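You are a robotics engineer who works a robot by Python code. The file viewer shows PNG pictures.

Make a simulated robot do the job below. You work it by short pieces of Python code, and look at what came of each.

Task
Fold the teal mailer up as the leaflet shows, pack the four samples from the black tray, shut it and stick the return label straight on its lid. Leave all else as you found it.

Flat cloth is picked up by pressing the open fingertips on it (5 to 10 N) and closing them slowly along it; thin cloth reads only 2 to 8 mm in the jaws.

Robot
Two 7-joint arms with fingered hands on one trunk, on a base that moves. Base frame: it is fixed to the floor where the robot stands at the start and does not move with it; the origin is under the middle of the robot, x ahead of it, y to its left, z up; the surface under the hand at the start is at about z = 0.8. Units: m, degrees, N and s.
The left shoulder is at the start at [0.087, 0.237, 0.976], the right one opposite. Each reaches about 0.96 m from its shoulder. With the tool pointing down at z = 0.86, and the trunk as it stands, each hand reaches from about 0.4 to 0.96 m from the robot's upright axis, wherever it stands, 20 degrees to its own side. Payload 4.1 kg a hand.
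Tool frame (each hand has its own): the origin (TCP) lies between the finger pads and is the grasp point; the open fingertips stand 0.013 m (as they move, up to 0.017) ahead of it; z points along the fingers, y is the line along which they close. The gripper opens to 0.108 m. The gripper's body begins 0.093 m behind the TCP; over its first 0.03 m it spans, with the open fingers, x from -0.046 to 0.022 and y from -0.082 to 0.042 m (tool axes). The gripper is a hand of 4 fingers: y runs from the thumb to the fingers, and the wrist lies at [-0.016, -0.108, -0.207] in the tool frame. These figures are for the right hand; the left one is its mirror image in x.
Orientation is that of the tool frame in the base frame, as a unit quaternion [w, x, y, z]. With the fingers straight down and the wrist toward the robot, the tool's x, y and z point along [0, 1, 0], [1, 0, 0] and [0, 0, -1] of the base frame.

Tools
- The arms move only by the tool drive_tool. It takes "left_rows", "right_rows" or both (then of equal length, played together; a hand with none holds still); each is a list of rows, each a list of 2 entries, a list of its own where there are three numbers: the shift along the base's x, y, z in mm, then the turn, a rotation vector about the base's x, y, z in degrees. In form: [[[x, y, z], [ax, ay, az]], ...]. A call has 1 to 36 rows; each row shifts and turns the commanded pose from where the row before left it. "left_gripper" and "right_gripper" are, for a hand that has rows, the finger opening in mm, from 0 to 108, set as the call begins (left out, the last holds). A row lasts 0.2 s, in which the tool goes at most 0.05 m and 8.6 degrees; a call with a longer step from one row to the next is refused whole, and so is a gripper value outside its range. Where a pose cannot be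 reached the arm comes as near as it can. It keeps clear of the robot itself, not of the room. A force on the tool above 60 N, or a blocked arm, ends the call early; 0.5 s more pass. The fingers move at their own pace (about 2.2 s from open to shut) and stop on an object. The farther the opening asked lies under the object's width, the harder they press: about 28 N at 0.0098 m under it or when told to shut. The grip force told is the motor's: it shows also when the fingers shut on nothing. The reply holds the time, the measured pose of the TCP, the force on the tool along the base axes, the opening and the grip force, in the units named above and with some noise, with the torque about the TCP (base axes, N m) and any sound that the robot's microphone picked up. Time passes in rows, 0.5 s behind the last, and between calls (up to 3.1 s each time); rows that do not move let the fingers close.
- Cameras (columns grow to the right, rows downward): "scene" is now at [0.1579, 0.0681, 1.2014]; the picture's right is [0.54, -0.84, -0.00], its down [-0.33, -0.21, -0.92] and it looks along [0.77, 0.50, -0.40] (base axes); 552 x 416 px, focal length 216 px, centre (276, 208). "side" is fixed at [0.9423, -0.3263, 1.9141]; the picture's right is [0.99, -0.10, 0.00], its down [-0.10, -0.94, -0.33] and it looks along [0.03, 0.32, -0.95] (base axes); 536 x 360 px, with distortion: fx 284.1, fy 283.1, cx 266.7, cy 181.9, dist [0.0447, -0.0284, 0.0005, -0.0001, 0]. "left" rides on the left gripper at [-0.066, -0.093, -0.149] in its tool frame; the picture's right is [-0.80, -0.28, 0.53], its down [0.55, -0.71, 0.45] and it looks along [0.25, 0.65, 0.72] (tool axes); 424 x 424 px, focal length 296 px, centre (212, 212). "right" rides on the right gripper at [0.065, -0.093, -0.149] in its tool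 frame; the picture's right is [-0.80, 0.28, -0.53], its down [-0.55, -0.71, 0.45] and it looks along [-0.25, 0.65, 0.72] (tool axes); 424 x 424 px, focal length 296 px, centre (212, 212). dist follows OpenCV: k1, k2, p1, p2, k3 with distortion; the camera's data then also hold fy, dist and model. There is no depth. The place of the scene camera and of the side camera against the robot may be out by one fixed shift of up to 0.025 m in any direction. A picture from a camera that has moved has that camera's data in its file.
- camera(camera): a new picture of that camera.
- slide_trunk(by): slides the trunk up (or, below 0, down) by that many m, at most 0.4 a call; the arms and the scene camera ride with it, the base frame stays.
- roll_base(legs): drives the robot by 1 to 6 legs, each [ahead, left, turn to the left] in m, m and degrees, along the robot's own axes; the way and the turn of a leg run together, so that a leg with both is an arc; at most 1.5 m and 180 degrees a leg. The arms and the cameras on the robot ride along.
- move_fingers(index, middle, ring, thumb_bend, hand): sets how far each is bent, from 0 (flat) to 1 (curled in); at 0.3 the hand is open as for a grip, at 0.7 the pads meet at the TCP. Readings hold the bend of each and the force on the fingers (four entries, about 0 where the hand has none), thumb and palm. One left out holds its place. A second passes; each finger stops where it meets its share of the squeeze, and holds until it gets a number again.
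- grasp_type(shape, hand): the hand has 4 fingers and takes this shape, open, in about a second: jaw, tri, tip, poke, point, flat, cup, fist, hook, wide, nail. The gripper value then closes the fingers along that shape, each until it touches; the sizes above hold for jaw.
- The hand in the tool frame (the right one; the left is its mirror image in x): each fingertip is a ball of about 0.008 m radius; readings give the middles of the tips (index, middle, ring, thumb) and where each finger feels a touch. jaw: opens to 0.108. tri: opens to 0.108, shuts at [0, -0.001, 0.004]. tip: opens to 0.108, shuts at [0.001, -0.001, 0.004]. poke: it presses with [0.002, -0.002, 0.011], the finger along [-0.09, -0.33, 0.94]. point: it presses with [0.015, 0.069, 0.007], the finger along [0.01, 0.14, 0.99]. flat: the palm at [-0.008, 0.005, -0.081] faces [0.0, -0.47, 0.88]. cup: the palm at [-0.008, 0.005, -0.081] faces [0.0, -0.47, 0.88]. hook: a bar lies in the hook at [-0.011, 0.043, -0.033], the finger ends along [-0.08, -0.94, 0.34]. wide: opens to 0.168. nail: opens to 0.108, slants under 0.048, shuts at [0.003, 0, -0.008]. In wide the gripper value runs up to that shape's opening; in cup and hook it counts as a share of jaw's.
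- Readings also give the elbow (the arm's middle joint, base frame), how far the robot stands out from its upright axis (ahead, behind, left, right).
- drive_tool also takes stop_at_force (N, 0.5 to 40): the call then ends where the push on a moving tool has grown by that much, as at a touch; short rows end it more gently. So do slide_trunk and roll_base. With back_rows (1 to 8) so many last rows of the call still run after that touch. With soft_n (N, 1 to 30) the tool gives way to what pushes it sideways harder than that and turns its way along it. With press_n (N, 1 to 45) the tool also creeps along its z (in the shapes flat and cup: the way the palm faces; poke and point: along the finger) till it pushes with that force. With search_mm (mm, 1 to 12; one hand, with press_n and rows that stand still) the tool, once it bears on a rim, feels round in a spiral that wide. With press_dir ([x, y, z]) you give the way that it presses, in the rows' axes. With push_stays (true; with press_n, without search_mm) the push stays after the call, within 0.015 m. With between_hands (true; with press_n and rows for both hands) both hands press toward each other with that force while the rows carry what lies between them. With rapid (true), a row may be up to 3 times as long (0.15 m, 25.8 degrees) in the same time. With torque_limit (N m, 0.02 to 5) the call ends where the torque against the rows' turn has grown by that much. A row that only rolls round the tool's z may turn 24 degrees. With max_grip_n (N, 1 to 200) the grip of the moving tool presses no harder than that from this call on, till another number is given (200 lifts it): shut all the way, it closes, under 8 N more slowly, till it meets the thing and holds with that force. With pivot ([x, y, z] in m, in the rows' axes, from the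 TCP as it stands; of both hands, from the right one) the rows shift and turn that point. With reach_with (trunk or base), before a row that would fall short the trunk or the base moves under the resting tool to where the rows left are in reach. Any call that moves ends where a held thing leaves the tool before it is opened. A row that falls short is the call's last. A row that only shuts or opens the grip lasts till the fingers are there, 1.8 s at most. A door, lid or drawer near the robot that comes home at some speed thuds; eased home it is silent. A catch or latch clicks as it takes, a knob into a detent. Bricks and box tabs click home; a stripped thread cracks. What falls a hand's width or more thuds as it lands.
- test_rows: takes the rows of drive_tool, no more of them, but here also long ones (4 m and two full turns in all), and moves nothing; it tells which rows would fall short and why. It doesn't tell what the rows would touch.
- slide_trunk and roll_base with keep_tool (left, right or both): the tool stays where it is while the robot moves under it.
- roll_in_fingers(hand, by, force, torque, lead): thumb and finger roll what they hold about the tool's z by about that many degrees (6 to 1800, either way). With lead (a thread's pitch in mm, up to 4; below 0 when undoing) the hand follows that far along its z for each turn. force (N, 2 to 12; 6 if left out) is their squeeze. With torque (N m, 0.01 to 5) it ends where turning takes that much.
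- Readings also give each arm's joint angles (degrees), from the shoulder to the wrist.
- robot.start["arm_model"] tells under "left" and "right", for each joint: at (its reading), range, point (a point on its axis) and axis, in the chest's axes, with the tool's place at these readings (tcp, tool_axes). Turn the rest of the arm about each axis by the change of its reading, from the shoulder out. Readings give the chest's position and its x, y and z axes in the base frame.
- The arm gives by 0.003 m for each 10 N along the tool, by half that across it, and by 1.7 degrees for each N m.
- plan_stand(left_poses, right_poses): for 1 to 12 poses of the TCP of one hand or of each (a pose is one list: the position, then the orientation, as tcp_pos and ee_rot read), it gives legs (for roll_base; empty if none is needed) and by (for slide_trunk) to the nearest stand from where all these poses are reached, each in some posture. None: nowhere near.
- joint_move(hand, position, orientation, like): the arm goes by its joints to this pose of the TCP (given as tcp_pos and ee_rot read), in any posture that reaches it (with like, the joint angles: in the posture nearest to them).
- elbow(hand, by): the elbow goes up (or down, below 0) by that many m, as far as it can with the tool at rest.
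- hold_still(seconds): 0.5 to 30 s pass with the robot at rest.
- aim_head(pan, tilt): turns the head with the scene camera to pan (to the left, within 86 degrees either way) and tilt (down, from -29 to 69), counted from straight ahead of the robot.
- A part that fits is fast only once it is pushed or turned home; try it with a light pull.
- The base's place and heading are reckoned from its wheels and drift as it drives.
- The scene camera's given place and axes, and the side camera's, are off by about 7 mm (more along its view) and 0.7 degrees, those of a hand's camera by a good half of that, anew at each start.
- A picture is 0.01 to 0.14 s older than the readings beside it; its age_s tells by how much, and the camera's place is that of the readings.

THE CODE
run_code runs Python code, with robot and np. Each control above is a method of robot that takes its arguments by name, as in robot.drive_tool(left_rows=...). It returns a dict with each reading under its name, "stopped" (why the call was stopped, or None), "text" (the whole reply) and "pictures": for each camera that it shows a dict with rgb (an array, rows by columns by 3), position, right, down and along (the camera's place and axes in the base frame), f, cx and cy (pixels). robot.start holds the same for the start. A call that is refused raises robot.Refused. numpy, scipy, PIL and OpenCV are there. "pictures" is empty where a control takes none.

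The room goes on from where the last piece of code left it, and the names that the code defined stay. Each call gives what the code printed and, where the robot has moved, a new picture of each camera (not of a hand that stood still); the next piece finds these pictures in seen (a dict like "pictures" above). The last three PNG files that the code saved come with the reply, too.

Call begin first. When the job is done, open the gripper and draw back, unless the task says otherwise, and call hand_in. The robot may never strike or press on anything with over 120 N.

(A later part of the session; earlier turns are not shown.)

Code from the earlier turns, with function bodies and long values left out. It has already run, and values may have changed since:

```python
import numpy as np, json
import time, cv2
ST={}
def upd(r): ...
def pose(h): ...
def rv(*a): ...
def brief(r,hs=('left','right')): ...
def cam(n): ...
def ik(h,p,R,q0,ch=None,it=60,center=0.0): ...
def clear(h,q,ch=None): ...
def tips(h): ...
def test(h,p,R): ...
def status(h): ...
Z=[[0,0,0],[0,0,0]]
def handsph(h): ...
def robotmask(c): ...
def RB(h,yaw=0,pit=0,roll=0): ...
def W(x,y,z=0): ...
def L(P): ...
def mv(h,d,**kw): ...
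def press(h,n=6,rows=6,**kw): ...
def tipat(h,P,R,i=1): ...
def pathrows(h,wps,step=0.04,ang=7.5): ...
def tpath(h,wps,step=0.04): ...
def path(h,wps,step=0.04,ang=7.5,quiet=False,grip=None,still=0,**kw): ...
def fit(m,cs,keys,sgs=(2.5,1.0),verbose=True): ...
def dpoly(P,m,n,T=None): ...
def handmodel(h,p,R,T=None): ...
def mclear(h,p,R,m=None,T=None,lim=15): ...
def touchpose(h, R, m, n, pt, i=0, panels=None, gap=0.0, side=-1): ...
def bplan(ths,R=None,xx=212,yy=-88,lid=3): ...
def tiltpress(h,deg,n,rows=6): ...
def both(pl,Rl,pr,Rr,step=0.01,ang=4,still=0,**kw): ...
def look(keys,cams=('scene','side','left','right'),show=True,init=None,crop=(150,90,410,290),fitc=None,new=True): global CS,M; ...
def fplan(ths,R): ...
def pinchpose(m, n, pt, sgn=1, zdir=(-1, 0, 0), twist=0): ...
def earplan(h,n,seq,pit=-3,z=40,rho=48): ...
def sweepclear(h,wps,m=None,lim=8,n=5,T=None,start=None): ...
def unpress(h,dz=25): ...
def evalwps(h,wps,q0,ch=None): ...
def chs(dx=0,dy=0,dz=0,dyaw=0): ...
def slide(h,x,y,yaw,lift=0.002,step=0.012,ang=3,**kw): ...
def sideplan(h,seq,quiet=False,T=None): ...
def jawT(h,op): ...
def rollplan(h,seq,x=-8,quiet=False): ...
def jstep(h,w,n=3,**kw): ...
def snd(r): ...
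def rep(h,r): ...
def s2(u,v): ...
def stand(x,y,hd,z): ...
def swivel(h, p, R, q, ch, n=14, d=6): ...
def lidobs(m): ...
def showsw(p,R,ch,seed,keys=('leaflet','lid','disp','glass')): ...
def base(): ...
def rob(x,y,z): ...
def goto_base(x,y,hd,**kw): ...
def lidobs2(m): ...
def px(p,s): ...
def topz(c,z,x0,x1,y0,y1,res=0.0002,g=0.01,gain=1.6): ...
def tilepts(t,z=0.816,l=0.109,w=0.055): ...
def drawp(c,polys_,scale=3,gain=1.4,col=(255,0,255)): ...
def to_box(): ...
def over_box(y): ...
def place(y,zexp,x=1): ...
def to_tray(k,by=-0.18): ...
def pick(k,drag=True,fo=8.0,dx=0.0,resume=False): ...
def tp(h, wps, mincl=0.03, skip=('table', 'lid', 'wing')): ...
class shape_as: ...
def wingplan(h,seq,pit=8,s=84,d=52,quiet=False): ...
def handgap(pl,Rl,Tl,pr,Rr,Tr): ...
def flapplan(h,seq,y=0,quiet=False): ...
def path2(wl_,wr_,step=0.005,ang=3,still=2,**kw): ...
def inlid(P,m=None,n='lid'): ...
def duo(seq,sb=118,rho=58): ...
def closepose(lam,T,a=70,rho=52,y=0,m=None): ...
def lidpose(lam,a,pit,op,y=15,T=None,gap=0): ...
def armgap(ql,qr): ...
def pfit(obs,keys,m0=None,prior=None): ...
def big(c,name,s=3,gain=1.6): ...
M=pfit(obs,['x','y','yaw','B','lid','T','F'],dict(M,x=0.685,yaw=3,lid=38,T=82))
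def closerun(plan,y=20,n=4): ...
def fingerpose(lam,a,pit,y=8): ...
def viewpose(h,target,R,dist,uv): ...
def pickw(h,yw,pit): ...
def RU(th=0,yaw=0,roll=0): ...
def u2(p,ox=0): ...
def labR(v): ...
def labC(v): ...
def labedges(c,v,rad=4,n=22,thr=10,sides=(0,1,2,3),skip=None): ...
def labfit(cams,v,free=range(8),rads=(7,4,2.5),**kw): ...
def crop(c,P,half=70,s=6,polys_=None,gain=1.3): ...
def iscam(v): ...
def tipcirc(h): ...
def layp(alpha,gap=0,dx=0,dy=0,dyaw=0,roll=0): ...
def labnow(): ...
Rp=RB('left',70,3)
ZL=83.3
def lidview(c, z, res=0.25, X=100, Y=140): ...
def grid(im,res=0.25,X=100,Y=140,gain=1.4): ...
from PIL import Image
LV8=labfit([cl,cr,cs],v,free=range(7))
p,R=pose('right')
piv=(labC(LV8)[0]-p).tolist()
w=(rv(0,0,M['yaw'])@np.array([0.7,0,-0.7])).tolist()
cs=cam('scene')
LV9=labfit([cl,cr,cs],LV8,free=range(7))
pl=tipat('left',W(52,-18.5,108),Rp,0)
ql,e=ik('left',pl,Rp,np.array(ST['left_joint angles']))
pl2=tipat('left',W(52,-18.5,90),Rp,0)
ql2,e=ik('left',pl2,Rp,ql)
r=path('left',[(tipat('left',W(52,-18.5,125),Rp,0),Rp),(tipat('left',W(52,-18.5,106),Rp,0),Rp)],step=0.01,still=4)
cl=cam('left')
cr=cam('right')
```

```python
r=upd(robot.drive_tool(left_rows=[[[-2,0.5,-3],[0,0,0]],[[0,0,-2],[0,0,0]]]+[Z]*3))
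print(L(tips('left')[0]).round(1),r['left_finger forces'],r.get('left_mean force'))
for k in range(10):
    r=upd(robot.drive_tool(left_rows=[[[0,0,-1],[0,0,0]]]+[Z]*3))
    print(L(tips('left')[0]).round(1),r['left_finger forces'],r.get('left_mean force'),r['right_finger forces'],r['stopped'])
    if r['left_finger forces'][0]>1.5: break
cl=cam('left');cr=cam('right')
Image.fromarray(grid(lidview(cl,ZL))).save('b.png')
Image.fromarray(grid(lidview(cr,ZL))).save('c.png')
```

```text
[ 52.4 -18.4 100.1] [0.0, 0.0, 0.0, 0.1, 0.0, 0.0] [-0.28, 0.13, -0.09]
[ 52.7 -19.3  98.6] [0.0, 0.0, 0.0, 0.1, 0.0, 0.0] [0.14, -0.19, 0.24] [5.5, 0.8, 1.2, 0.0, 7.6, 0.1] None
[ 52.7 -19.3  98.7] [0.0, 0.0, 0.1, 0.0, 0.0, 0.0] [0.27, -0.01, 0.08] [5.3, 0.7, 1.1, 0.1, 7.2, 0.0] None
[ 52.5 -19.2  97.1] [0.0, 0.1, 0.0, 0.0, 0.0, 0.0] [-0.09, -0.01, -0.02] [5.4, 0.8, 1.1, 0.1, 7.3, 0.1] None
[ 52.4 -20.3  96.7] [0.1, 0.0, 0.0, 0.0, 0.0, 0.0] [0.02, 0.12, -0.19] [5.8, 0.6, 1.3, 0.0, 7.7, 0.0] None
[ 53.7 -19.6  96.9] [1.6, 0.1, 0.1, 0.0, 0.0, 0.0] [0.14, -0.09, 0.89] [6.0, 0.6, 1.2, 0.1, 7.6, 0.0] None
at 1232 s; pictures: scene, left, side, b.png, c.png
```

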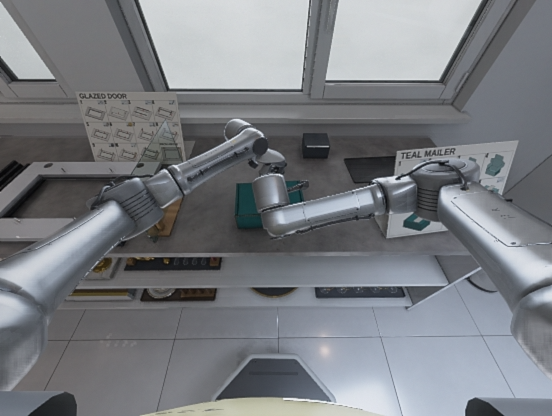

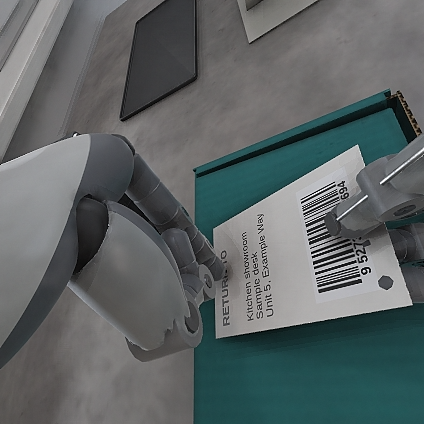

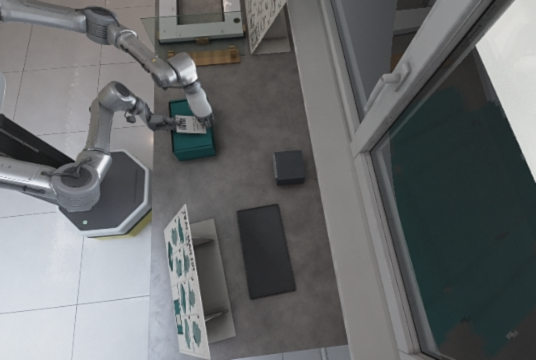

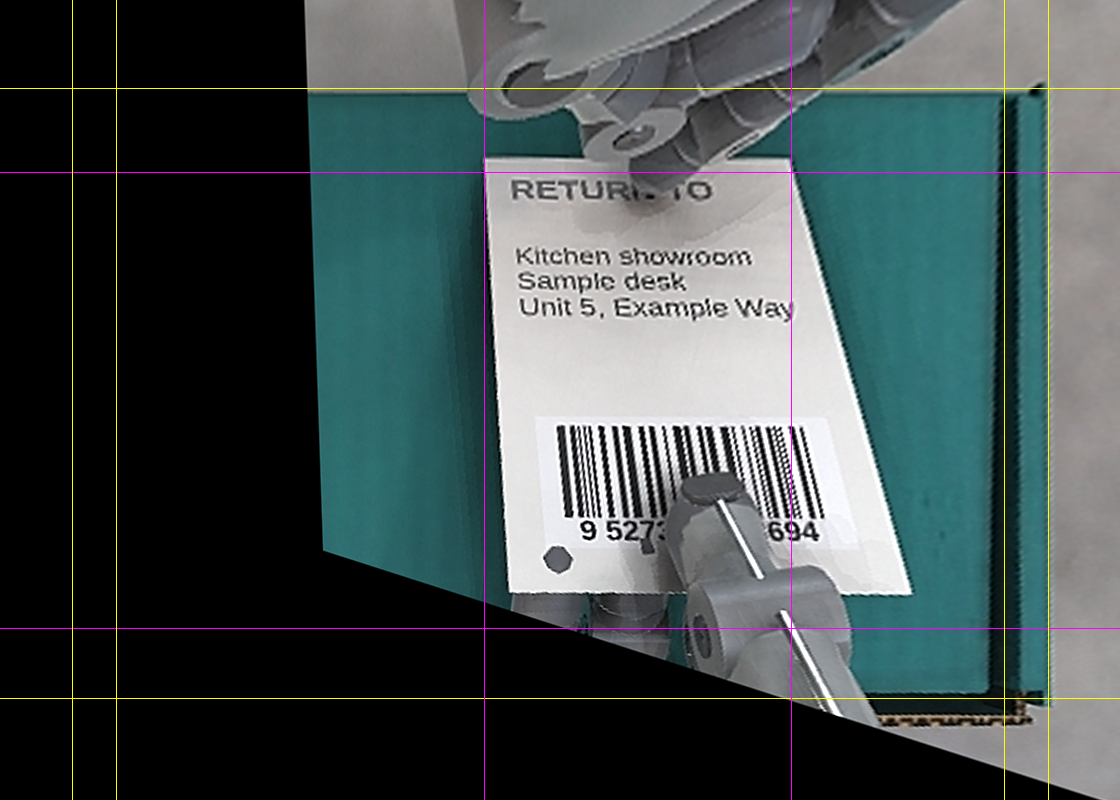

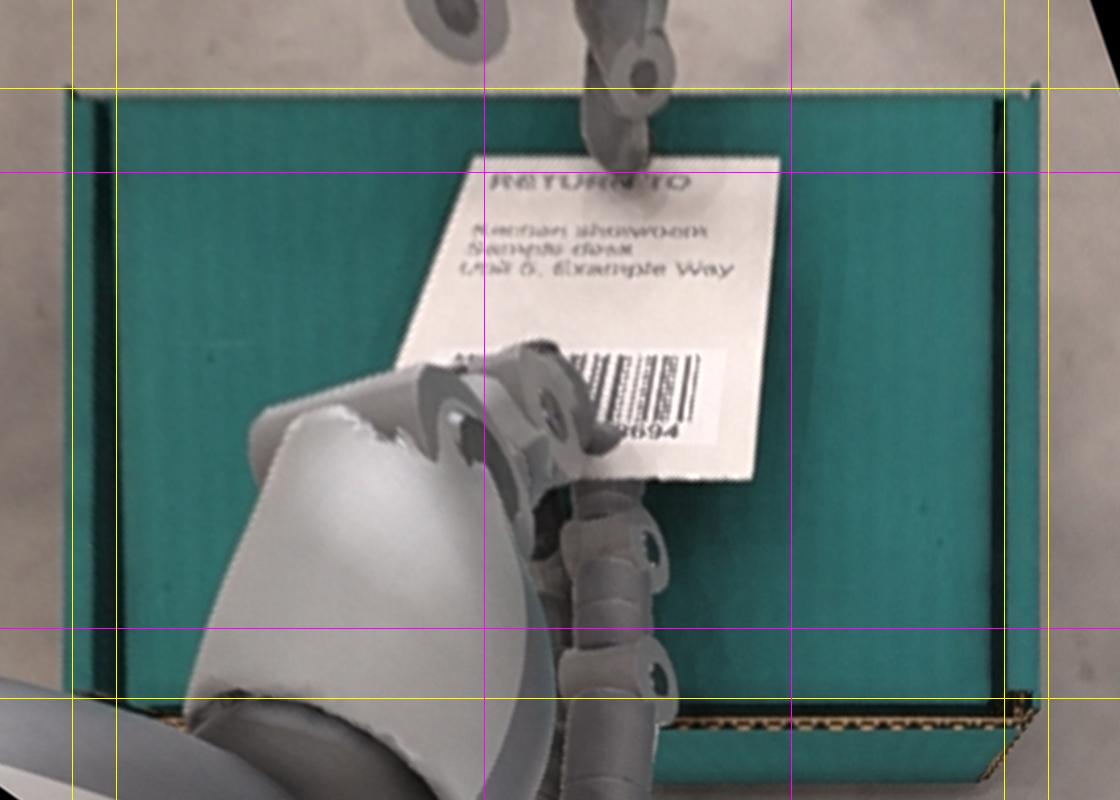

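```python
print({k:v for k,v in ST.items() if 'bend' in k})
r=press('left',3,6,press_dir=[0,0,-1])
print(L(tips('left')[0]).round(1),r['left_finger forces'],r.get('left_mean force'),r['right_finger forces'],r['stopped'])
print(r['text'][:1500])
```

```text
{'left_bend': [0.71, 0.93, 0.95, 1.0], 'right_bend': [0.7, 0.71, 0.71, 0.7]}
left p [0.7415 0.2891 0.8995] F [2.1, 0.2, 4.1] op 0.0 gf 0.1 ff [3.8, 0.0, 0.0, 0.0, 0.0, 0.0]
  TXT: left joints allow a turn about the tool's z of: [40.0, -40.0]
[ 51.8 -21.2  96.6] [3.8, 0.0, 0.0, 0.0, 0.0, 0.0] [1.02, -0.09, 2.87] [5.9, 0.6, 1.1, 0.0, 7.3, 0.0] None
time: 1233.6
left_tcp_pos: [0.7415, 0.2891, 0.8995]
left_ee_rot: [-0.024, 0.976, 0.215, -0.005]
left_contact_force: [2.1, 0.2, 4.1]
left_mean force: [1.02, -0.09, 2.87]
left_still pressing with: 3
left_torque: [-0.08, -0.01, 0.0]
left_opening: 0.0
left_gripper_force: 0.1
left_shape: poke
left_bend: [0.71, 0.93, 0.95, 1.0]
left_finger forces: [3.8, 0.0, 0.0, 0.0, 0.0, 0.0]
left_fingertips: [[-0.0024, 0.0011, 0.0028], [0.0093, -0.0052, -0.0501], [0.0268, -0.0077, -0.0593], [-0.006, -0.0036, -0.0437]]
left_touch: [[-0.0047, 0.0045, 0.0119], -, -, -]
left_joint angles: [56.6, 21.9, -51.0, 72.3, 65.6, -61.3, -16.6]
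left_elbow: [0.4279, 0.5798, 1.1159]
right_tcp_pos: [0.6476, 0.2848, 0.9205]
right_ee_rot: [-0.396, 0.622, -0.557, 0.382]
right_contact_force: [-0.4, 0.1, 0.1]
right_mean force: [-0.22, -0.13, -0.22]
right_torque: [-0.01, 0.0, -0.02]
right_opening: 0.0
right_gripper_force: 10.1
right_shape: jaw
right_bend: [0.7, 0.71, 0.71, 0.7]
right_finger forces: [5.9, 0.6, 1.1, 0.0, 7.3, 0.0]
right_fingertips: [[0.008, 0.0041, 0.0032], [-0.0104, 0.0048, 0.0032], [-0.0276, 0.0034, -0.0001], [0.0013, -0.0086, 0.0037]]
right_touch: [[0.0091, -0.0006, 0.0048], [-0.0096, -0.0022, 0.0033], [-0.0279, -0.0026, 0.0005], [0.0006, -0.0015, 0.0028]]
right_joint angles: [65.5, 28.0, -90.0, 108.3, 33.3, -80.6, -82.4]
right_elbow: [0.4489, -0.0388, 1.1671]
left joints allow a turn about the tool's z of: [40.0, -40.0]
trunk travel left (down, up): [-0.799, 0.141]
robot x, y, heading: [0.0102, 0.281
at 1234 s; pictures: scene, side
```

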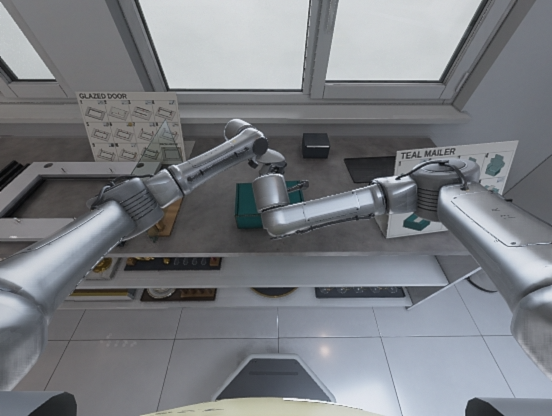

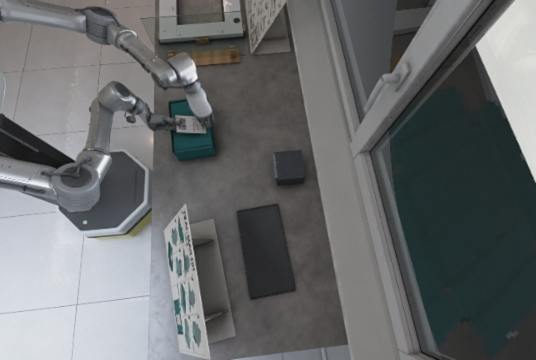

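```python
r=upd(robot.move_fingers(thumb_bend=0.55,hand='right'));brief(r,('right','left'));print(r['right_bend'],r['stopped'],snd(r))
print([L(t).round(1) for t in tips('right')],L(tips('left')[0]).round(1))
cl=cam('left');cr=cam('right')
Image.fromarray(grid(lidview(cl,ZL))).save('b.png')
Image.fromarray(grid(lidview(cr,ZL))).save('c.png')
```

```text
right p [0.6476 0.2847 0.9205] F [-0.7, 0.2, 0.9] op 0.0202 gf 0.0 ff [0.1, 0.1, 0.1, 0.0, 0.0, 0.0]
left p [0.7413 0.289  0.8993] F [0.4, -0.7, 0.8] op 0.0 gf 0.1 ff [0.6, 0.1, 0.0, 0.0, 0.1, 0.0]
[0.7, 0.71, 0.71, 0.55] None []
[array([-37.2, -24.6, 114.3]), array([-39.2,  -5.8, 114.5]), array([-41.7,  11.5, 116.5]), array([-26.5, -13.5, 145.7])] [ 51.9 -19.9  96. ]
at 1235 s; pictures: scene, right, side, b.png, c.png
```

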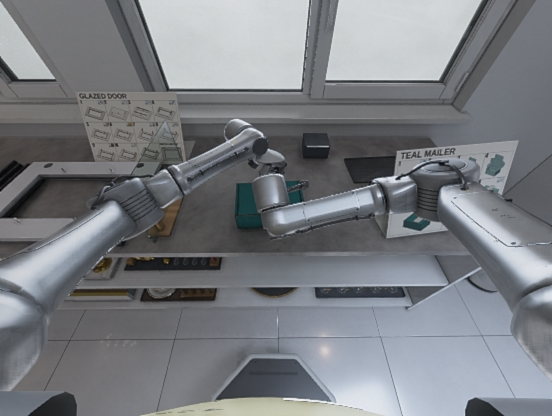

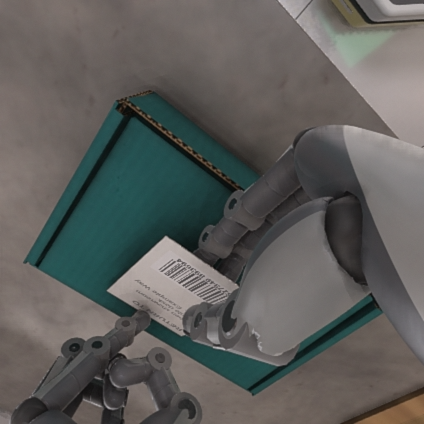

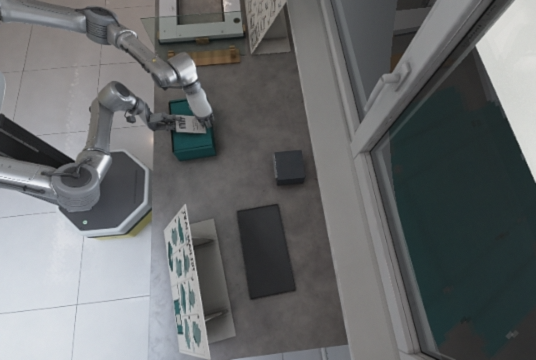

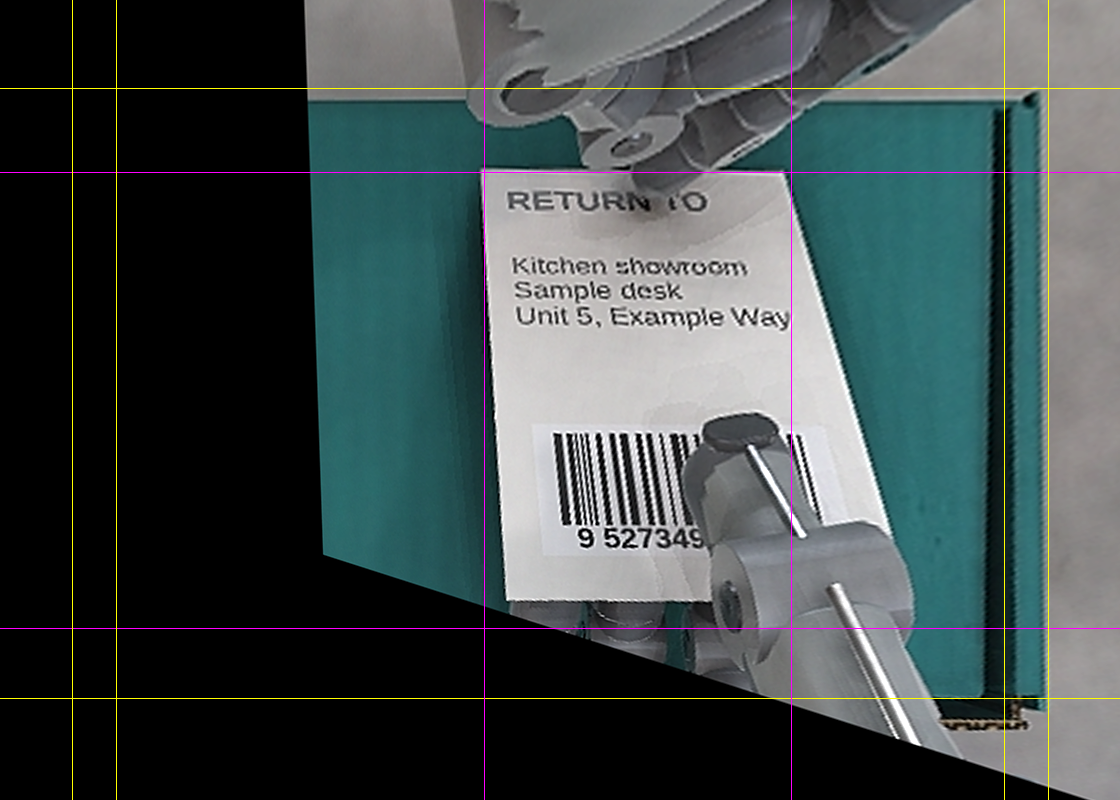

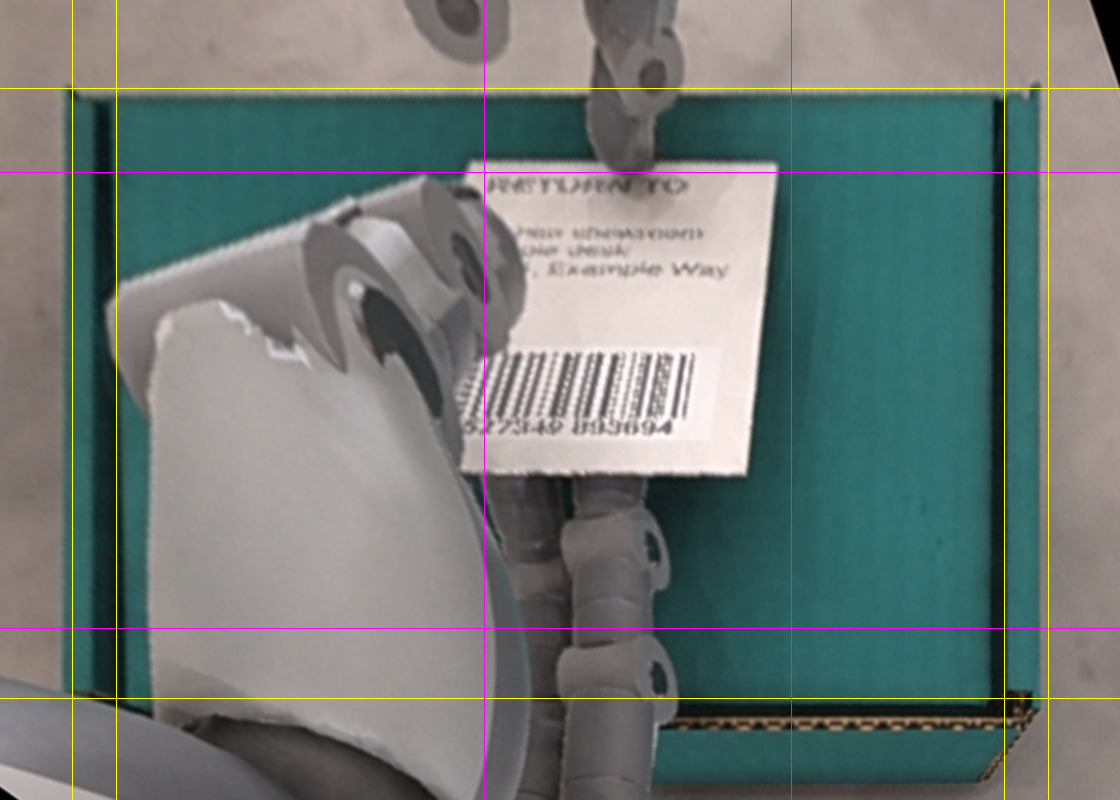

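```python
r=upd(robot.hold_still(seconds=1.5));brief(r,('right','left'));print(r.get('left_still pressing with'),r.get('left_mean force'),L(tips('left')[0]).round(1))
p,R=pose('right');S,N=handmodel('right',p,R,np.array(ST['right_fingertips']))
for s,n in zip(S,N):
    q=L(s[:3])
    if q[2]-s[3]*1000<115: print(n,q.round(0),round(s[3]*1000),'bottom',round(q[2]-s[3]*1000))
cd=cam('side');cr=cam('right');cl=cam('left')
Image.fromarray(cv2.resize(np.clip(cl['rgb']*1.5,0,255).astype(np.uint8),None,fx=2.2,fy=2.2,interpolation=cv2.INTER_CUBIC)).save('a.png')
Image.fromarray(cv2.resize(np.clip(cr['rgb']*1.3,0,255).astype(np.uint8),None,fx=2.2,fy=2.2,interpolation=cv2.INTER_CUBIC)).save('b.png')
```

```text
right p [0.6477 0.2849 0.9205] F [0.5, -0.1, 0.0] op 0.0199 gf 0.0 ff [0.0, 0.1, 0.0, 0.0, 0.0, 0.1]
left p [0.7433 0.2905 0.8976] F [0.9, -0.2, 1.4] op 0.0 gf 0.1 ff [1.4, 0.0, 0.0, 0.0, 0.0, 0.1]
3 [0.9, 0.34, 1.96] [ 52.7 -19.1  94.2]
Ip [-131.  -27.  120.] 11 bottom 109
Ip [-114.  -27.  118.] 11 bottom 107
Ip [-97. -27. 116.] 11 bottom 105
Id [-79. -26. 114.] 11 bottom 103
Id [-69. -26. 114.] 10 bottom 104
Id [-58. -26. 115.] 10 bottom 105
Id [-48. -26. 115.] 9 bottom 106
It [-37. -26. 115.] 8 bottom 107
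Mp [-130.   -5.  113.] 11 bottom 102
Mp [-113.   -6.  110.] 11 bottom 99
Mp [-97.  -6. 106.] 11 bottom 95
Md [-79.  -6. 102.] 11 bottom 91
Md [-69.  -6. 105.] 10 bottom 95
Md [-59.  -6. 108.] 10 bottom 99
Md [-49.  -6. 111.] 9 bottom 103
Mt [-39.  -6. 114.] 8 bottom 106
Rp [-131.   17.  118.] 11 bottom 107
Rp [-115.   16.  113.] 11 bottom 102
Rp [-98.  15. 108.] 11 bottom 97
Rd [-81.  13. 103.] 11 bottom 92
Rd [-71.  13. 106.] 10 bottom 96
Rd [-61.  13. 110.] 10 bottom 100
Rd [-52.  12. 113.] 9 bottom 104
Rt [-42.  12. 116.] 8 bottom 108
at 1237 s; pictures: scene, side, a.png, b.png
```

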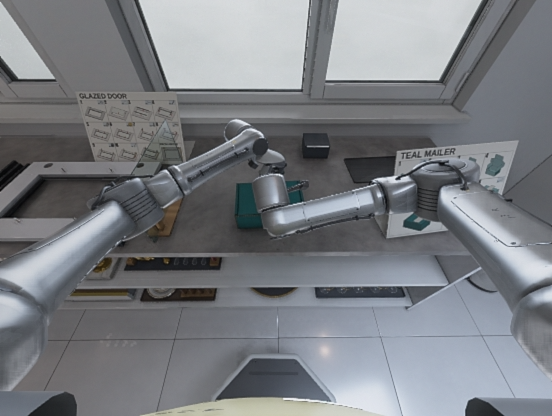

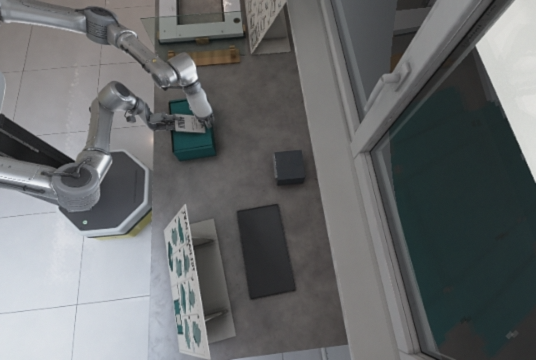

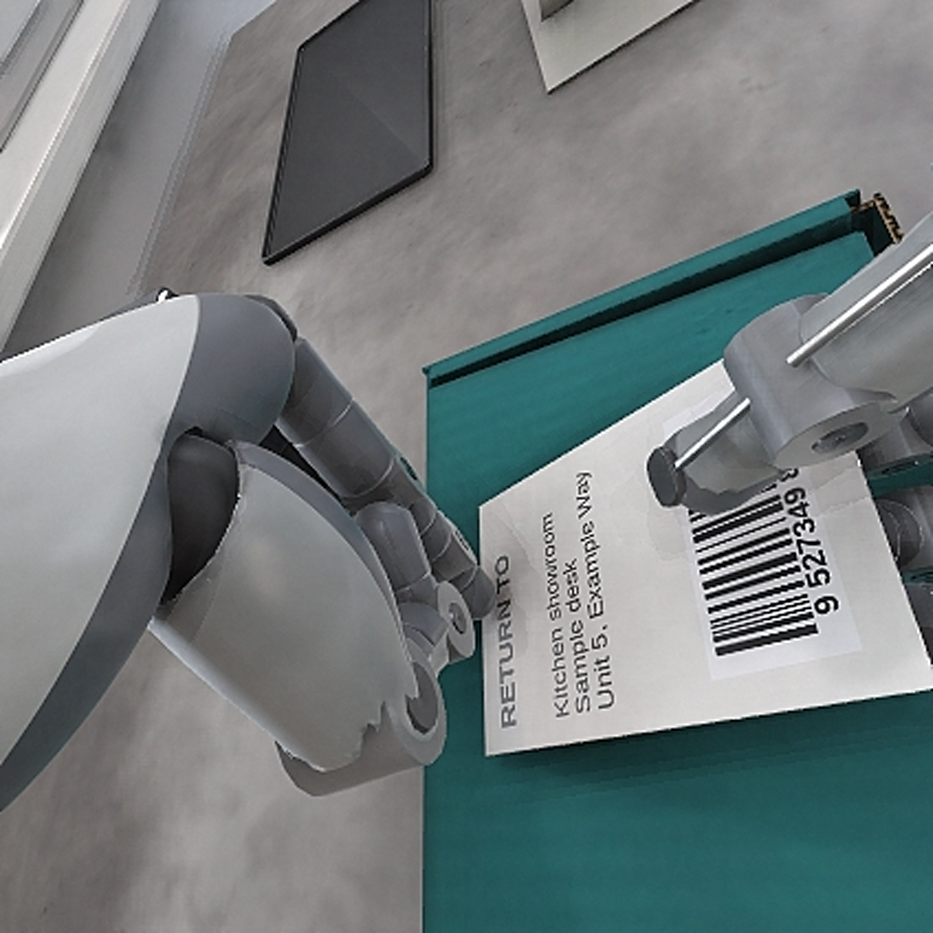

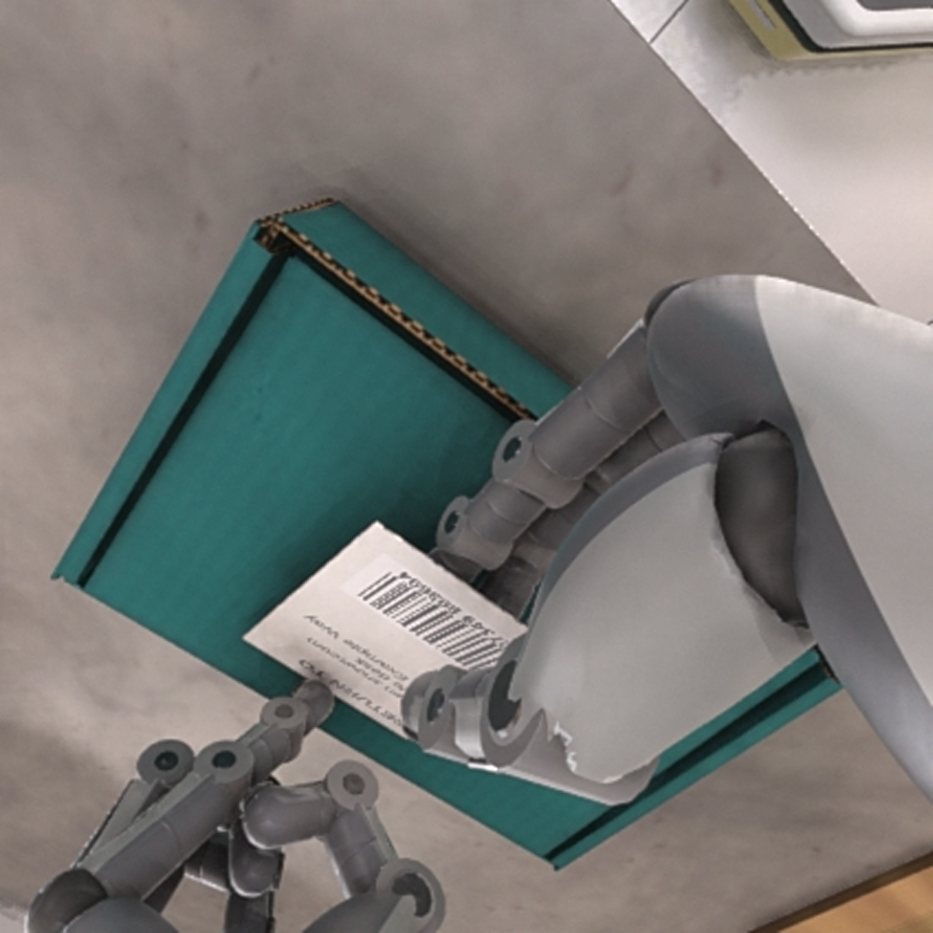

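```python
r=upd(robot.hold_still(seconds=0.5));brief(r,('right','left'));print(r.get('left_still pressing with'),r.get('left_mean force'),L(tips('left')[0]).round(1),r['left_touch'])
cl=cam('left');cr=cam('right')
Image.fromarray(grid(lidview(cl,ZL))).save('b.png')
Image.fromarray(grid(lidview(cr,ZL))).save('c.png')
v=LV9.copy();v[0]-=5;v[4]+=1
LV10=labfit([cl,cr],v,free=range(7))
print([ (L(c)).round(1) for c in labC(LV10)])
```

```text
right p [0.6475 0.2848 0.9207] F [0.0, 0.3, -0.3] op 0.0202 gf 0.6 ff [0.1, 0.0, 0.1, 0.1, 0.0, 0.1]
left p [0.7433 0.2901 0.8975] F [-0.9, 0.5, 3.3] op 0.0 gf 0.1 ff [3.7, 0.1, 0.1, 0.0, 0.0, 0.0]
3 [0.34, 0.3, 2.93] [ 53.5 -19.5  94.1] [[-0.0052, 0.0023, 0.0124], None, None, None]
[688.12, 289.23, 908.05, 4.85, 23.36, 1.58, 111.8, 76.9] n [70, 38] mad 0.53
[array([52.3, 23.6, 86.9]), array([ 51.5, -53.3,  84.9]), array([-51.1, -53.4, 129.2]), array([-50.4,  23.5, 131.2])]
at 1237 s; pictures: scene, side, b.png, c.png
```

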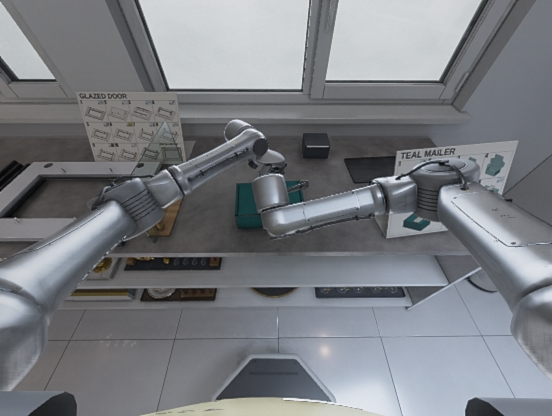

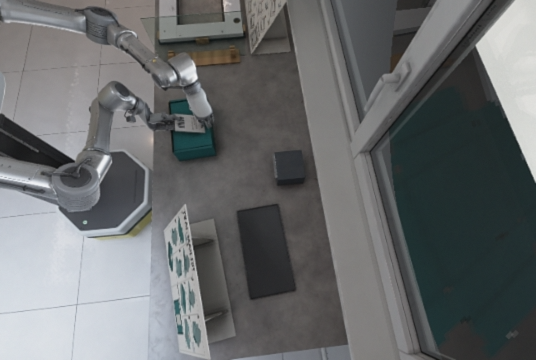

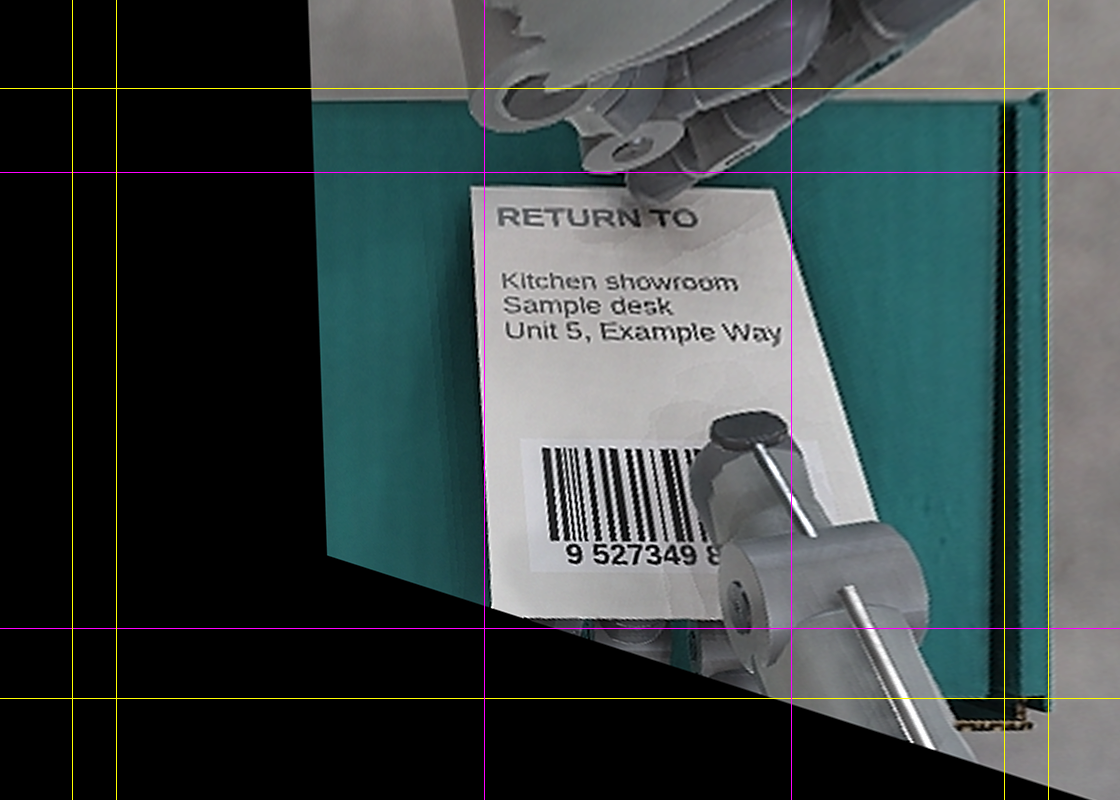

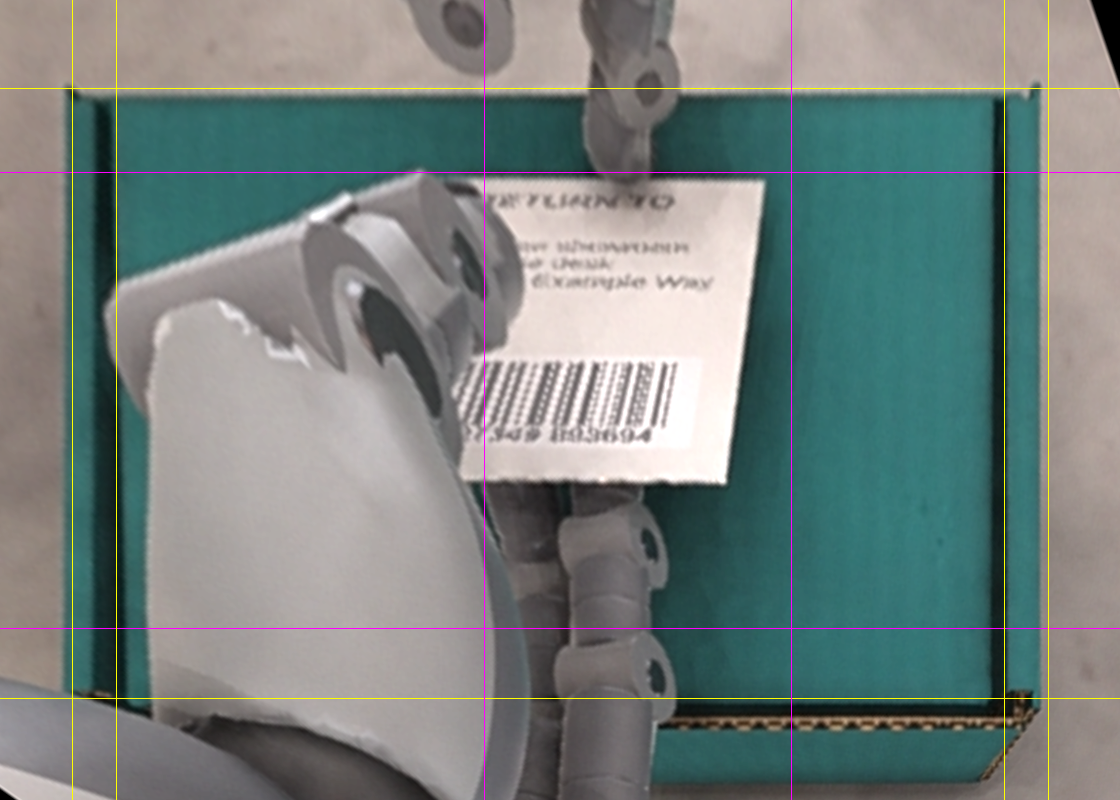

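```python
d=(rv(0,0,4.5)@np.array([-2.0,0,-0.65])).tolist()
r=upd(robot.drive_tool(right_rows=[[d,[0,0,0]]]*7+[Z]*2,stop_at_force=3));brief(r,('right','left'));print(r['stopped'],r.get('left_still pressing with'),L(tips('left')[0]).round(1))
print([L(t).round(1) for t in tips('right')])
cl=cam('left');cr=cam('right')
Image.fromarray(grid(lidview(cl,ZL))).save('b.png')
Image.fromarray(grid(lidview(cr,ZL))).save('c.png')
```

```text
right p [0.6335 0.2814 0.9163] F [0.3, 0.3, -0.1] op 0.0199 gf 0.0 ff [0.0, 0.0, 0.1, 0.0, 0.0, 0.0]
left p [0.7444 0.2898 0.8969] F [0.3, 0.3, 2.5] op 0.0 gf 0.0 ff [2.9, 0.1, 0.0, 0.1, 0.0, 0.0]
  TXT: right joints allow a turn about the tool's z of: [140.0, -130.0]
None 3 [ 55.6 -22.5  92.8]
[array([-51.7, -28. , 111. ]), array([-53.5,  -7.9, 110.3]), array([-56. ,   9.4, 112.3]), array([-40.8, -15.6, 141.5])]
at 1240 s; pictures: scene, right, side, b.png, c.png
```

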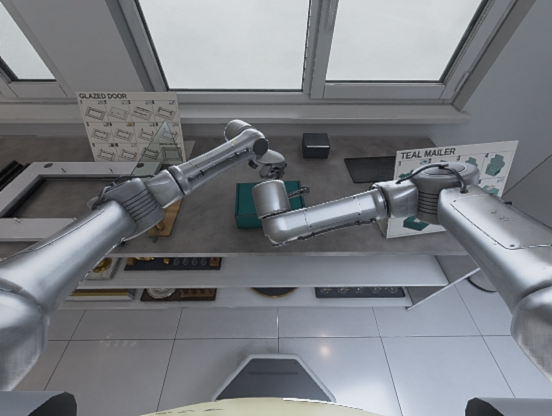

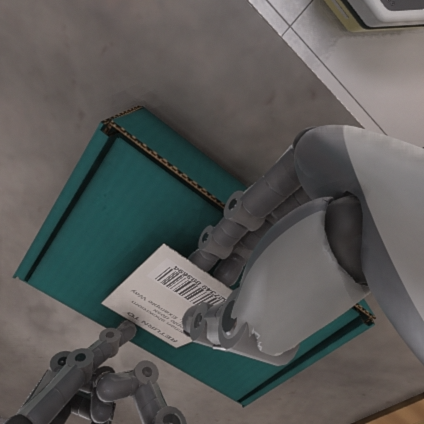

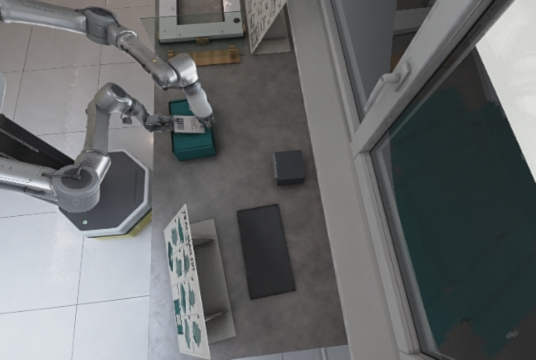

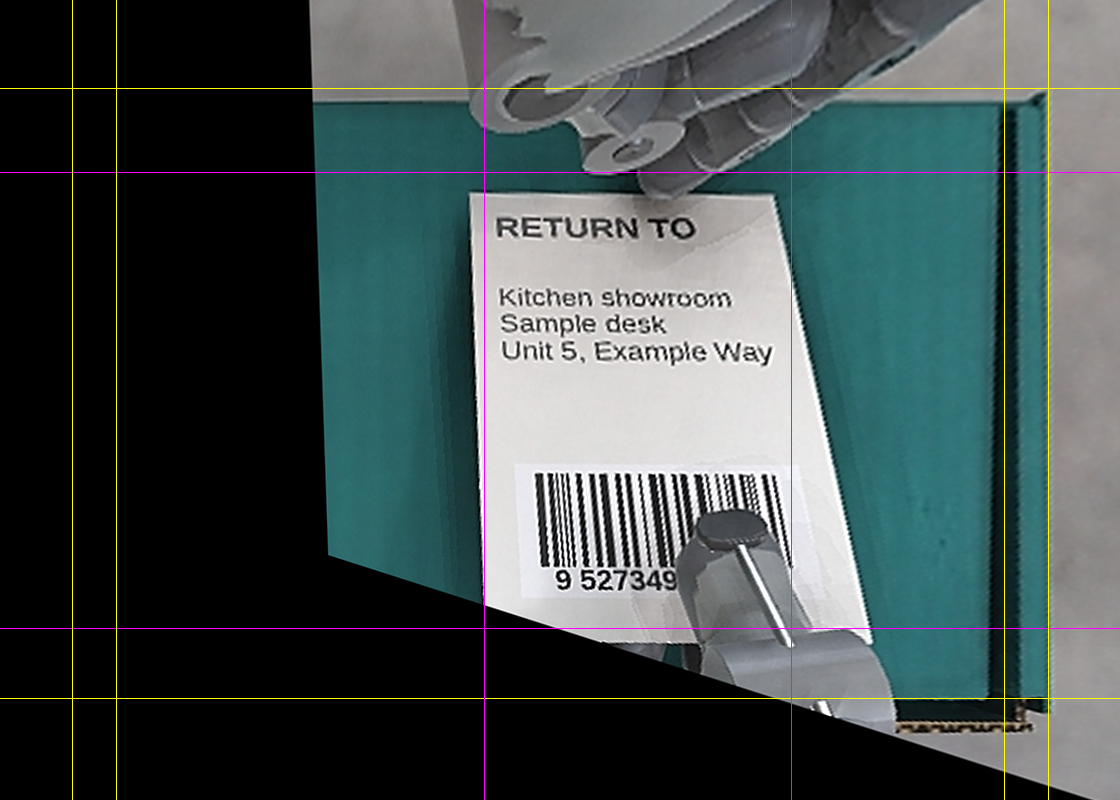

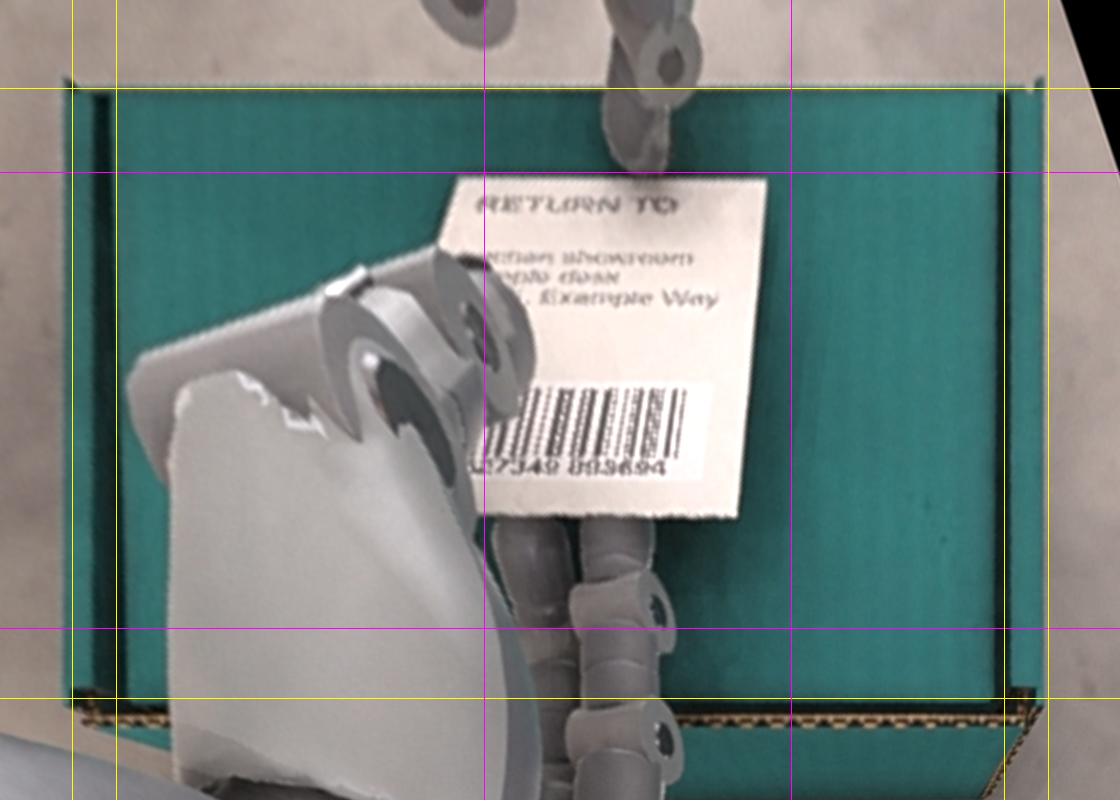

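```python
r=upd(robot.drive_tool(right_rows=[[d,[0,0,0]]]*2+[Z]*2,stop_at_force=3));brief(r,('right','left'));print(r['stopped'],r.get('left_still pressing with'),L(tips('left')[0]).round(1),r['left_touch'])
print([L(t).round(1) for t in tips('right')])
cl=cam('left');cr=cam('right')
Image.fromarray(grid(lidview(cl,ZL))).save('b.png')
Image.fromarray(grid(lidview(cr,ZL))).save('c.png')
```

```text
right p [0.6293 0.2831 0.9156] F [0.8, -0.2, -0.7] op 0.0199 gf 0.0 ff [0.0, 0.0, 0.1, 0.1, 0.0, 0.1]
left p [0.7432 0.2891 0.894 ] F [0.3, 0.2, 2.5] op 0.0 gf 0.1 ff [1.7, 0.0, 0.0, 0.0, 0.1, 0.1]
  TXT: right joints allow a turn about the tool's z of: [140.0, -130.0]
None 3 [ 52.3 -19.5  91.4] [[-0.0065, 0.0024, 0.0111], None, None, None]
[array([-55.7, -25.9, 110.3]), array([-57.5,  -5.9, 109.6]), array([-60.1,  11.4, 111.6]), array([-44.9, -13.5, 140.8])]
at 1241 s; pictures: scene, right, side, b.png, c.png
```

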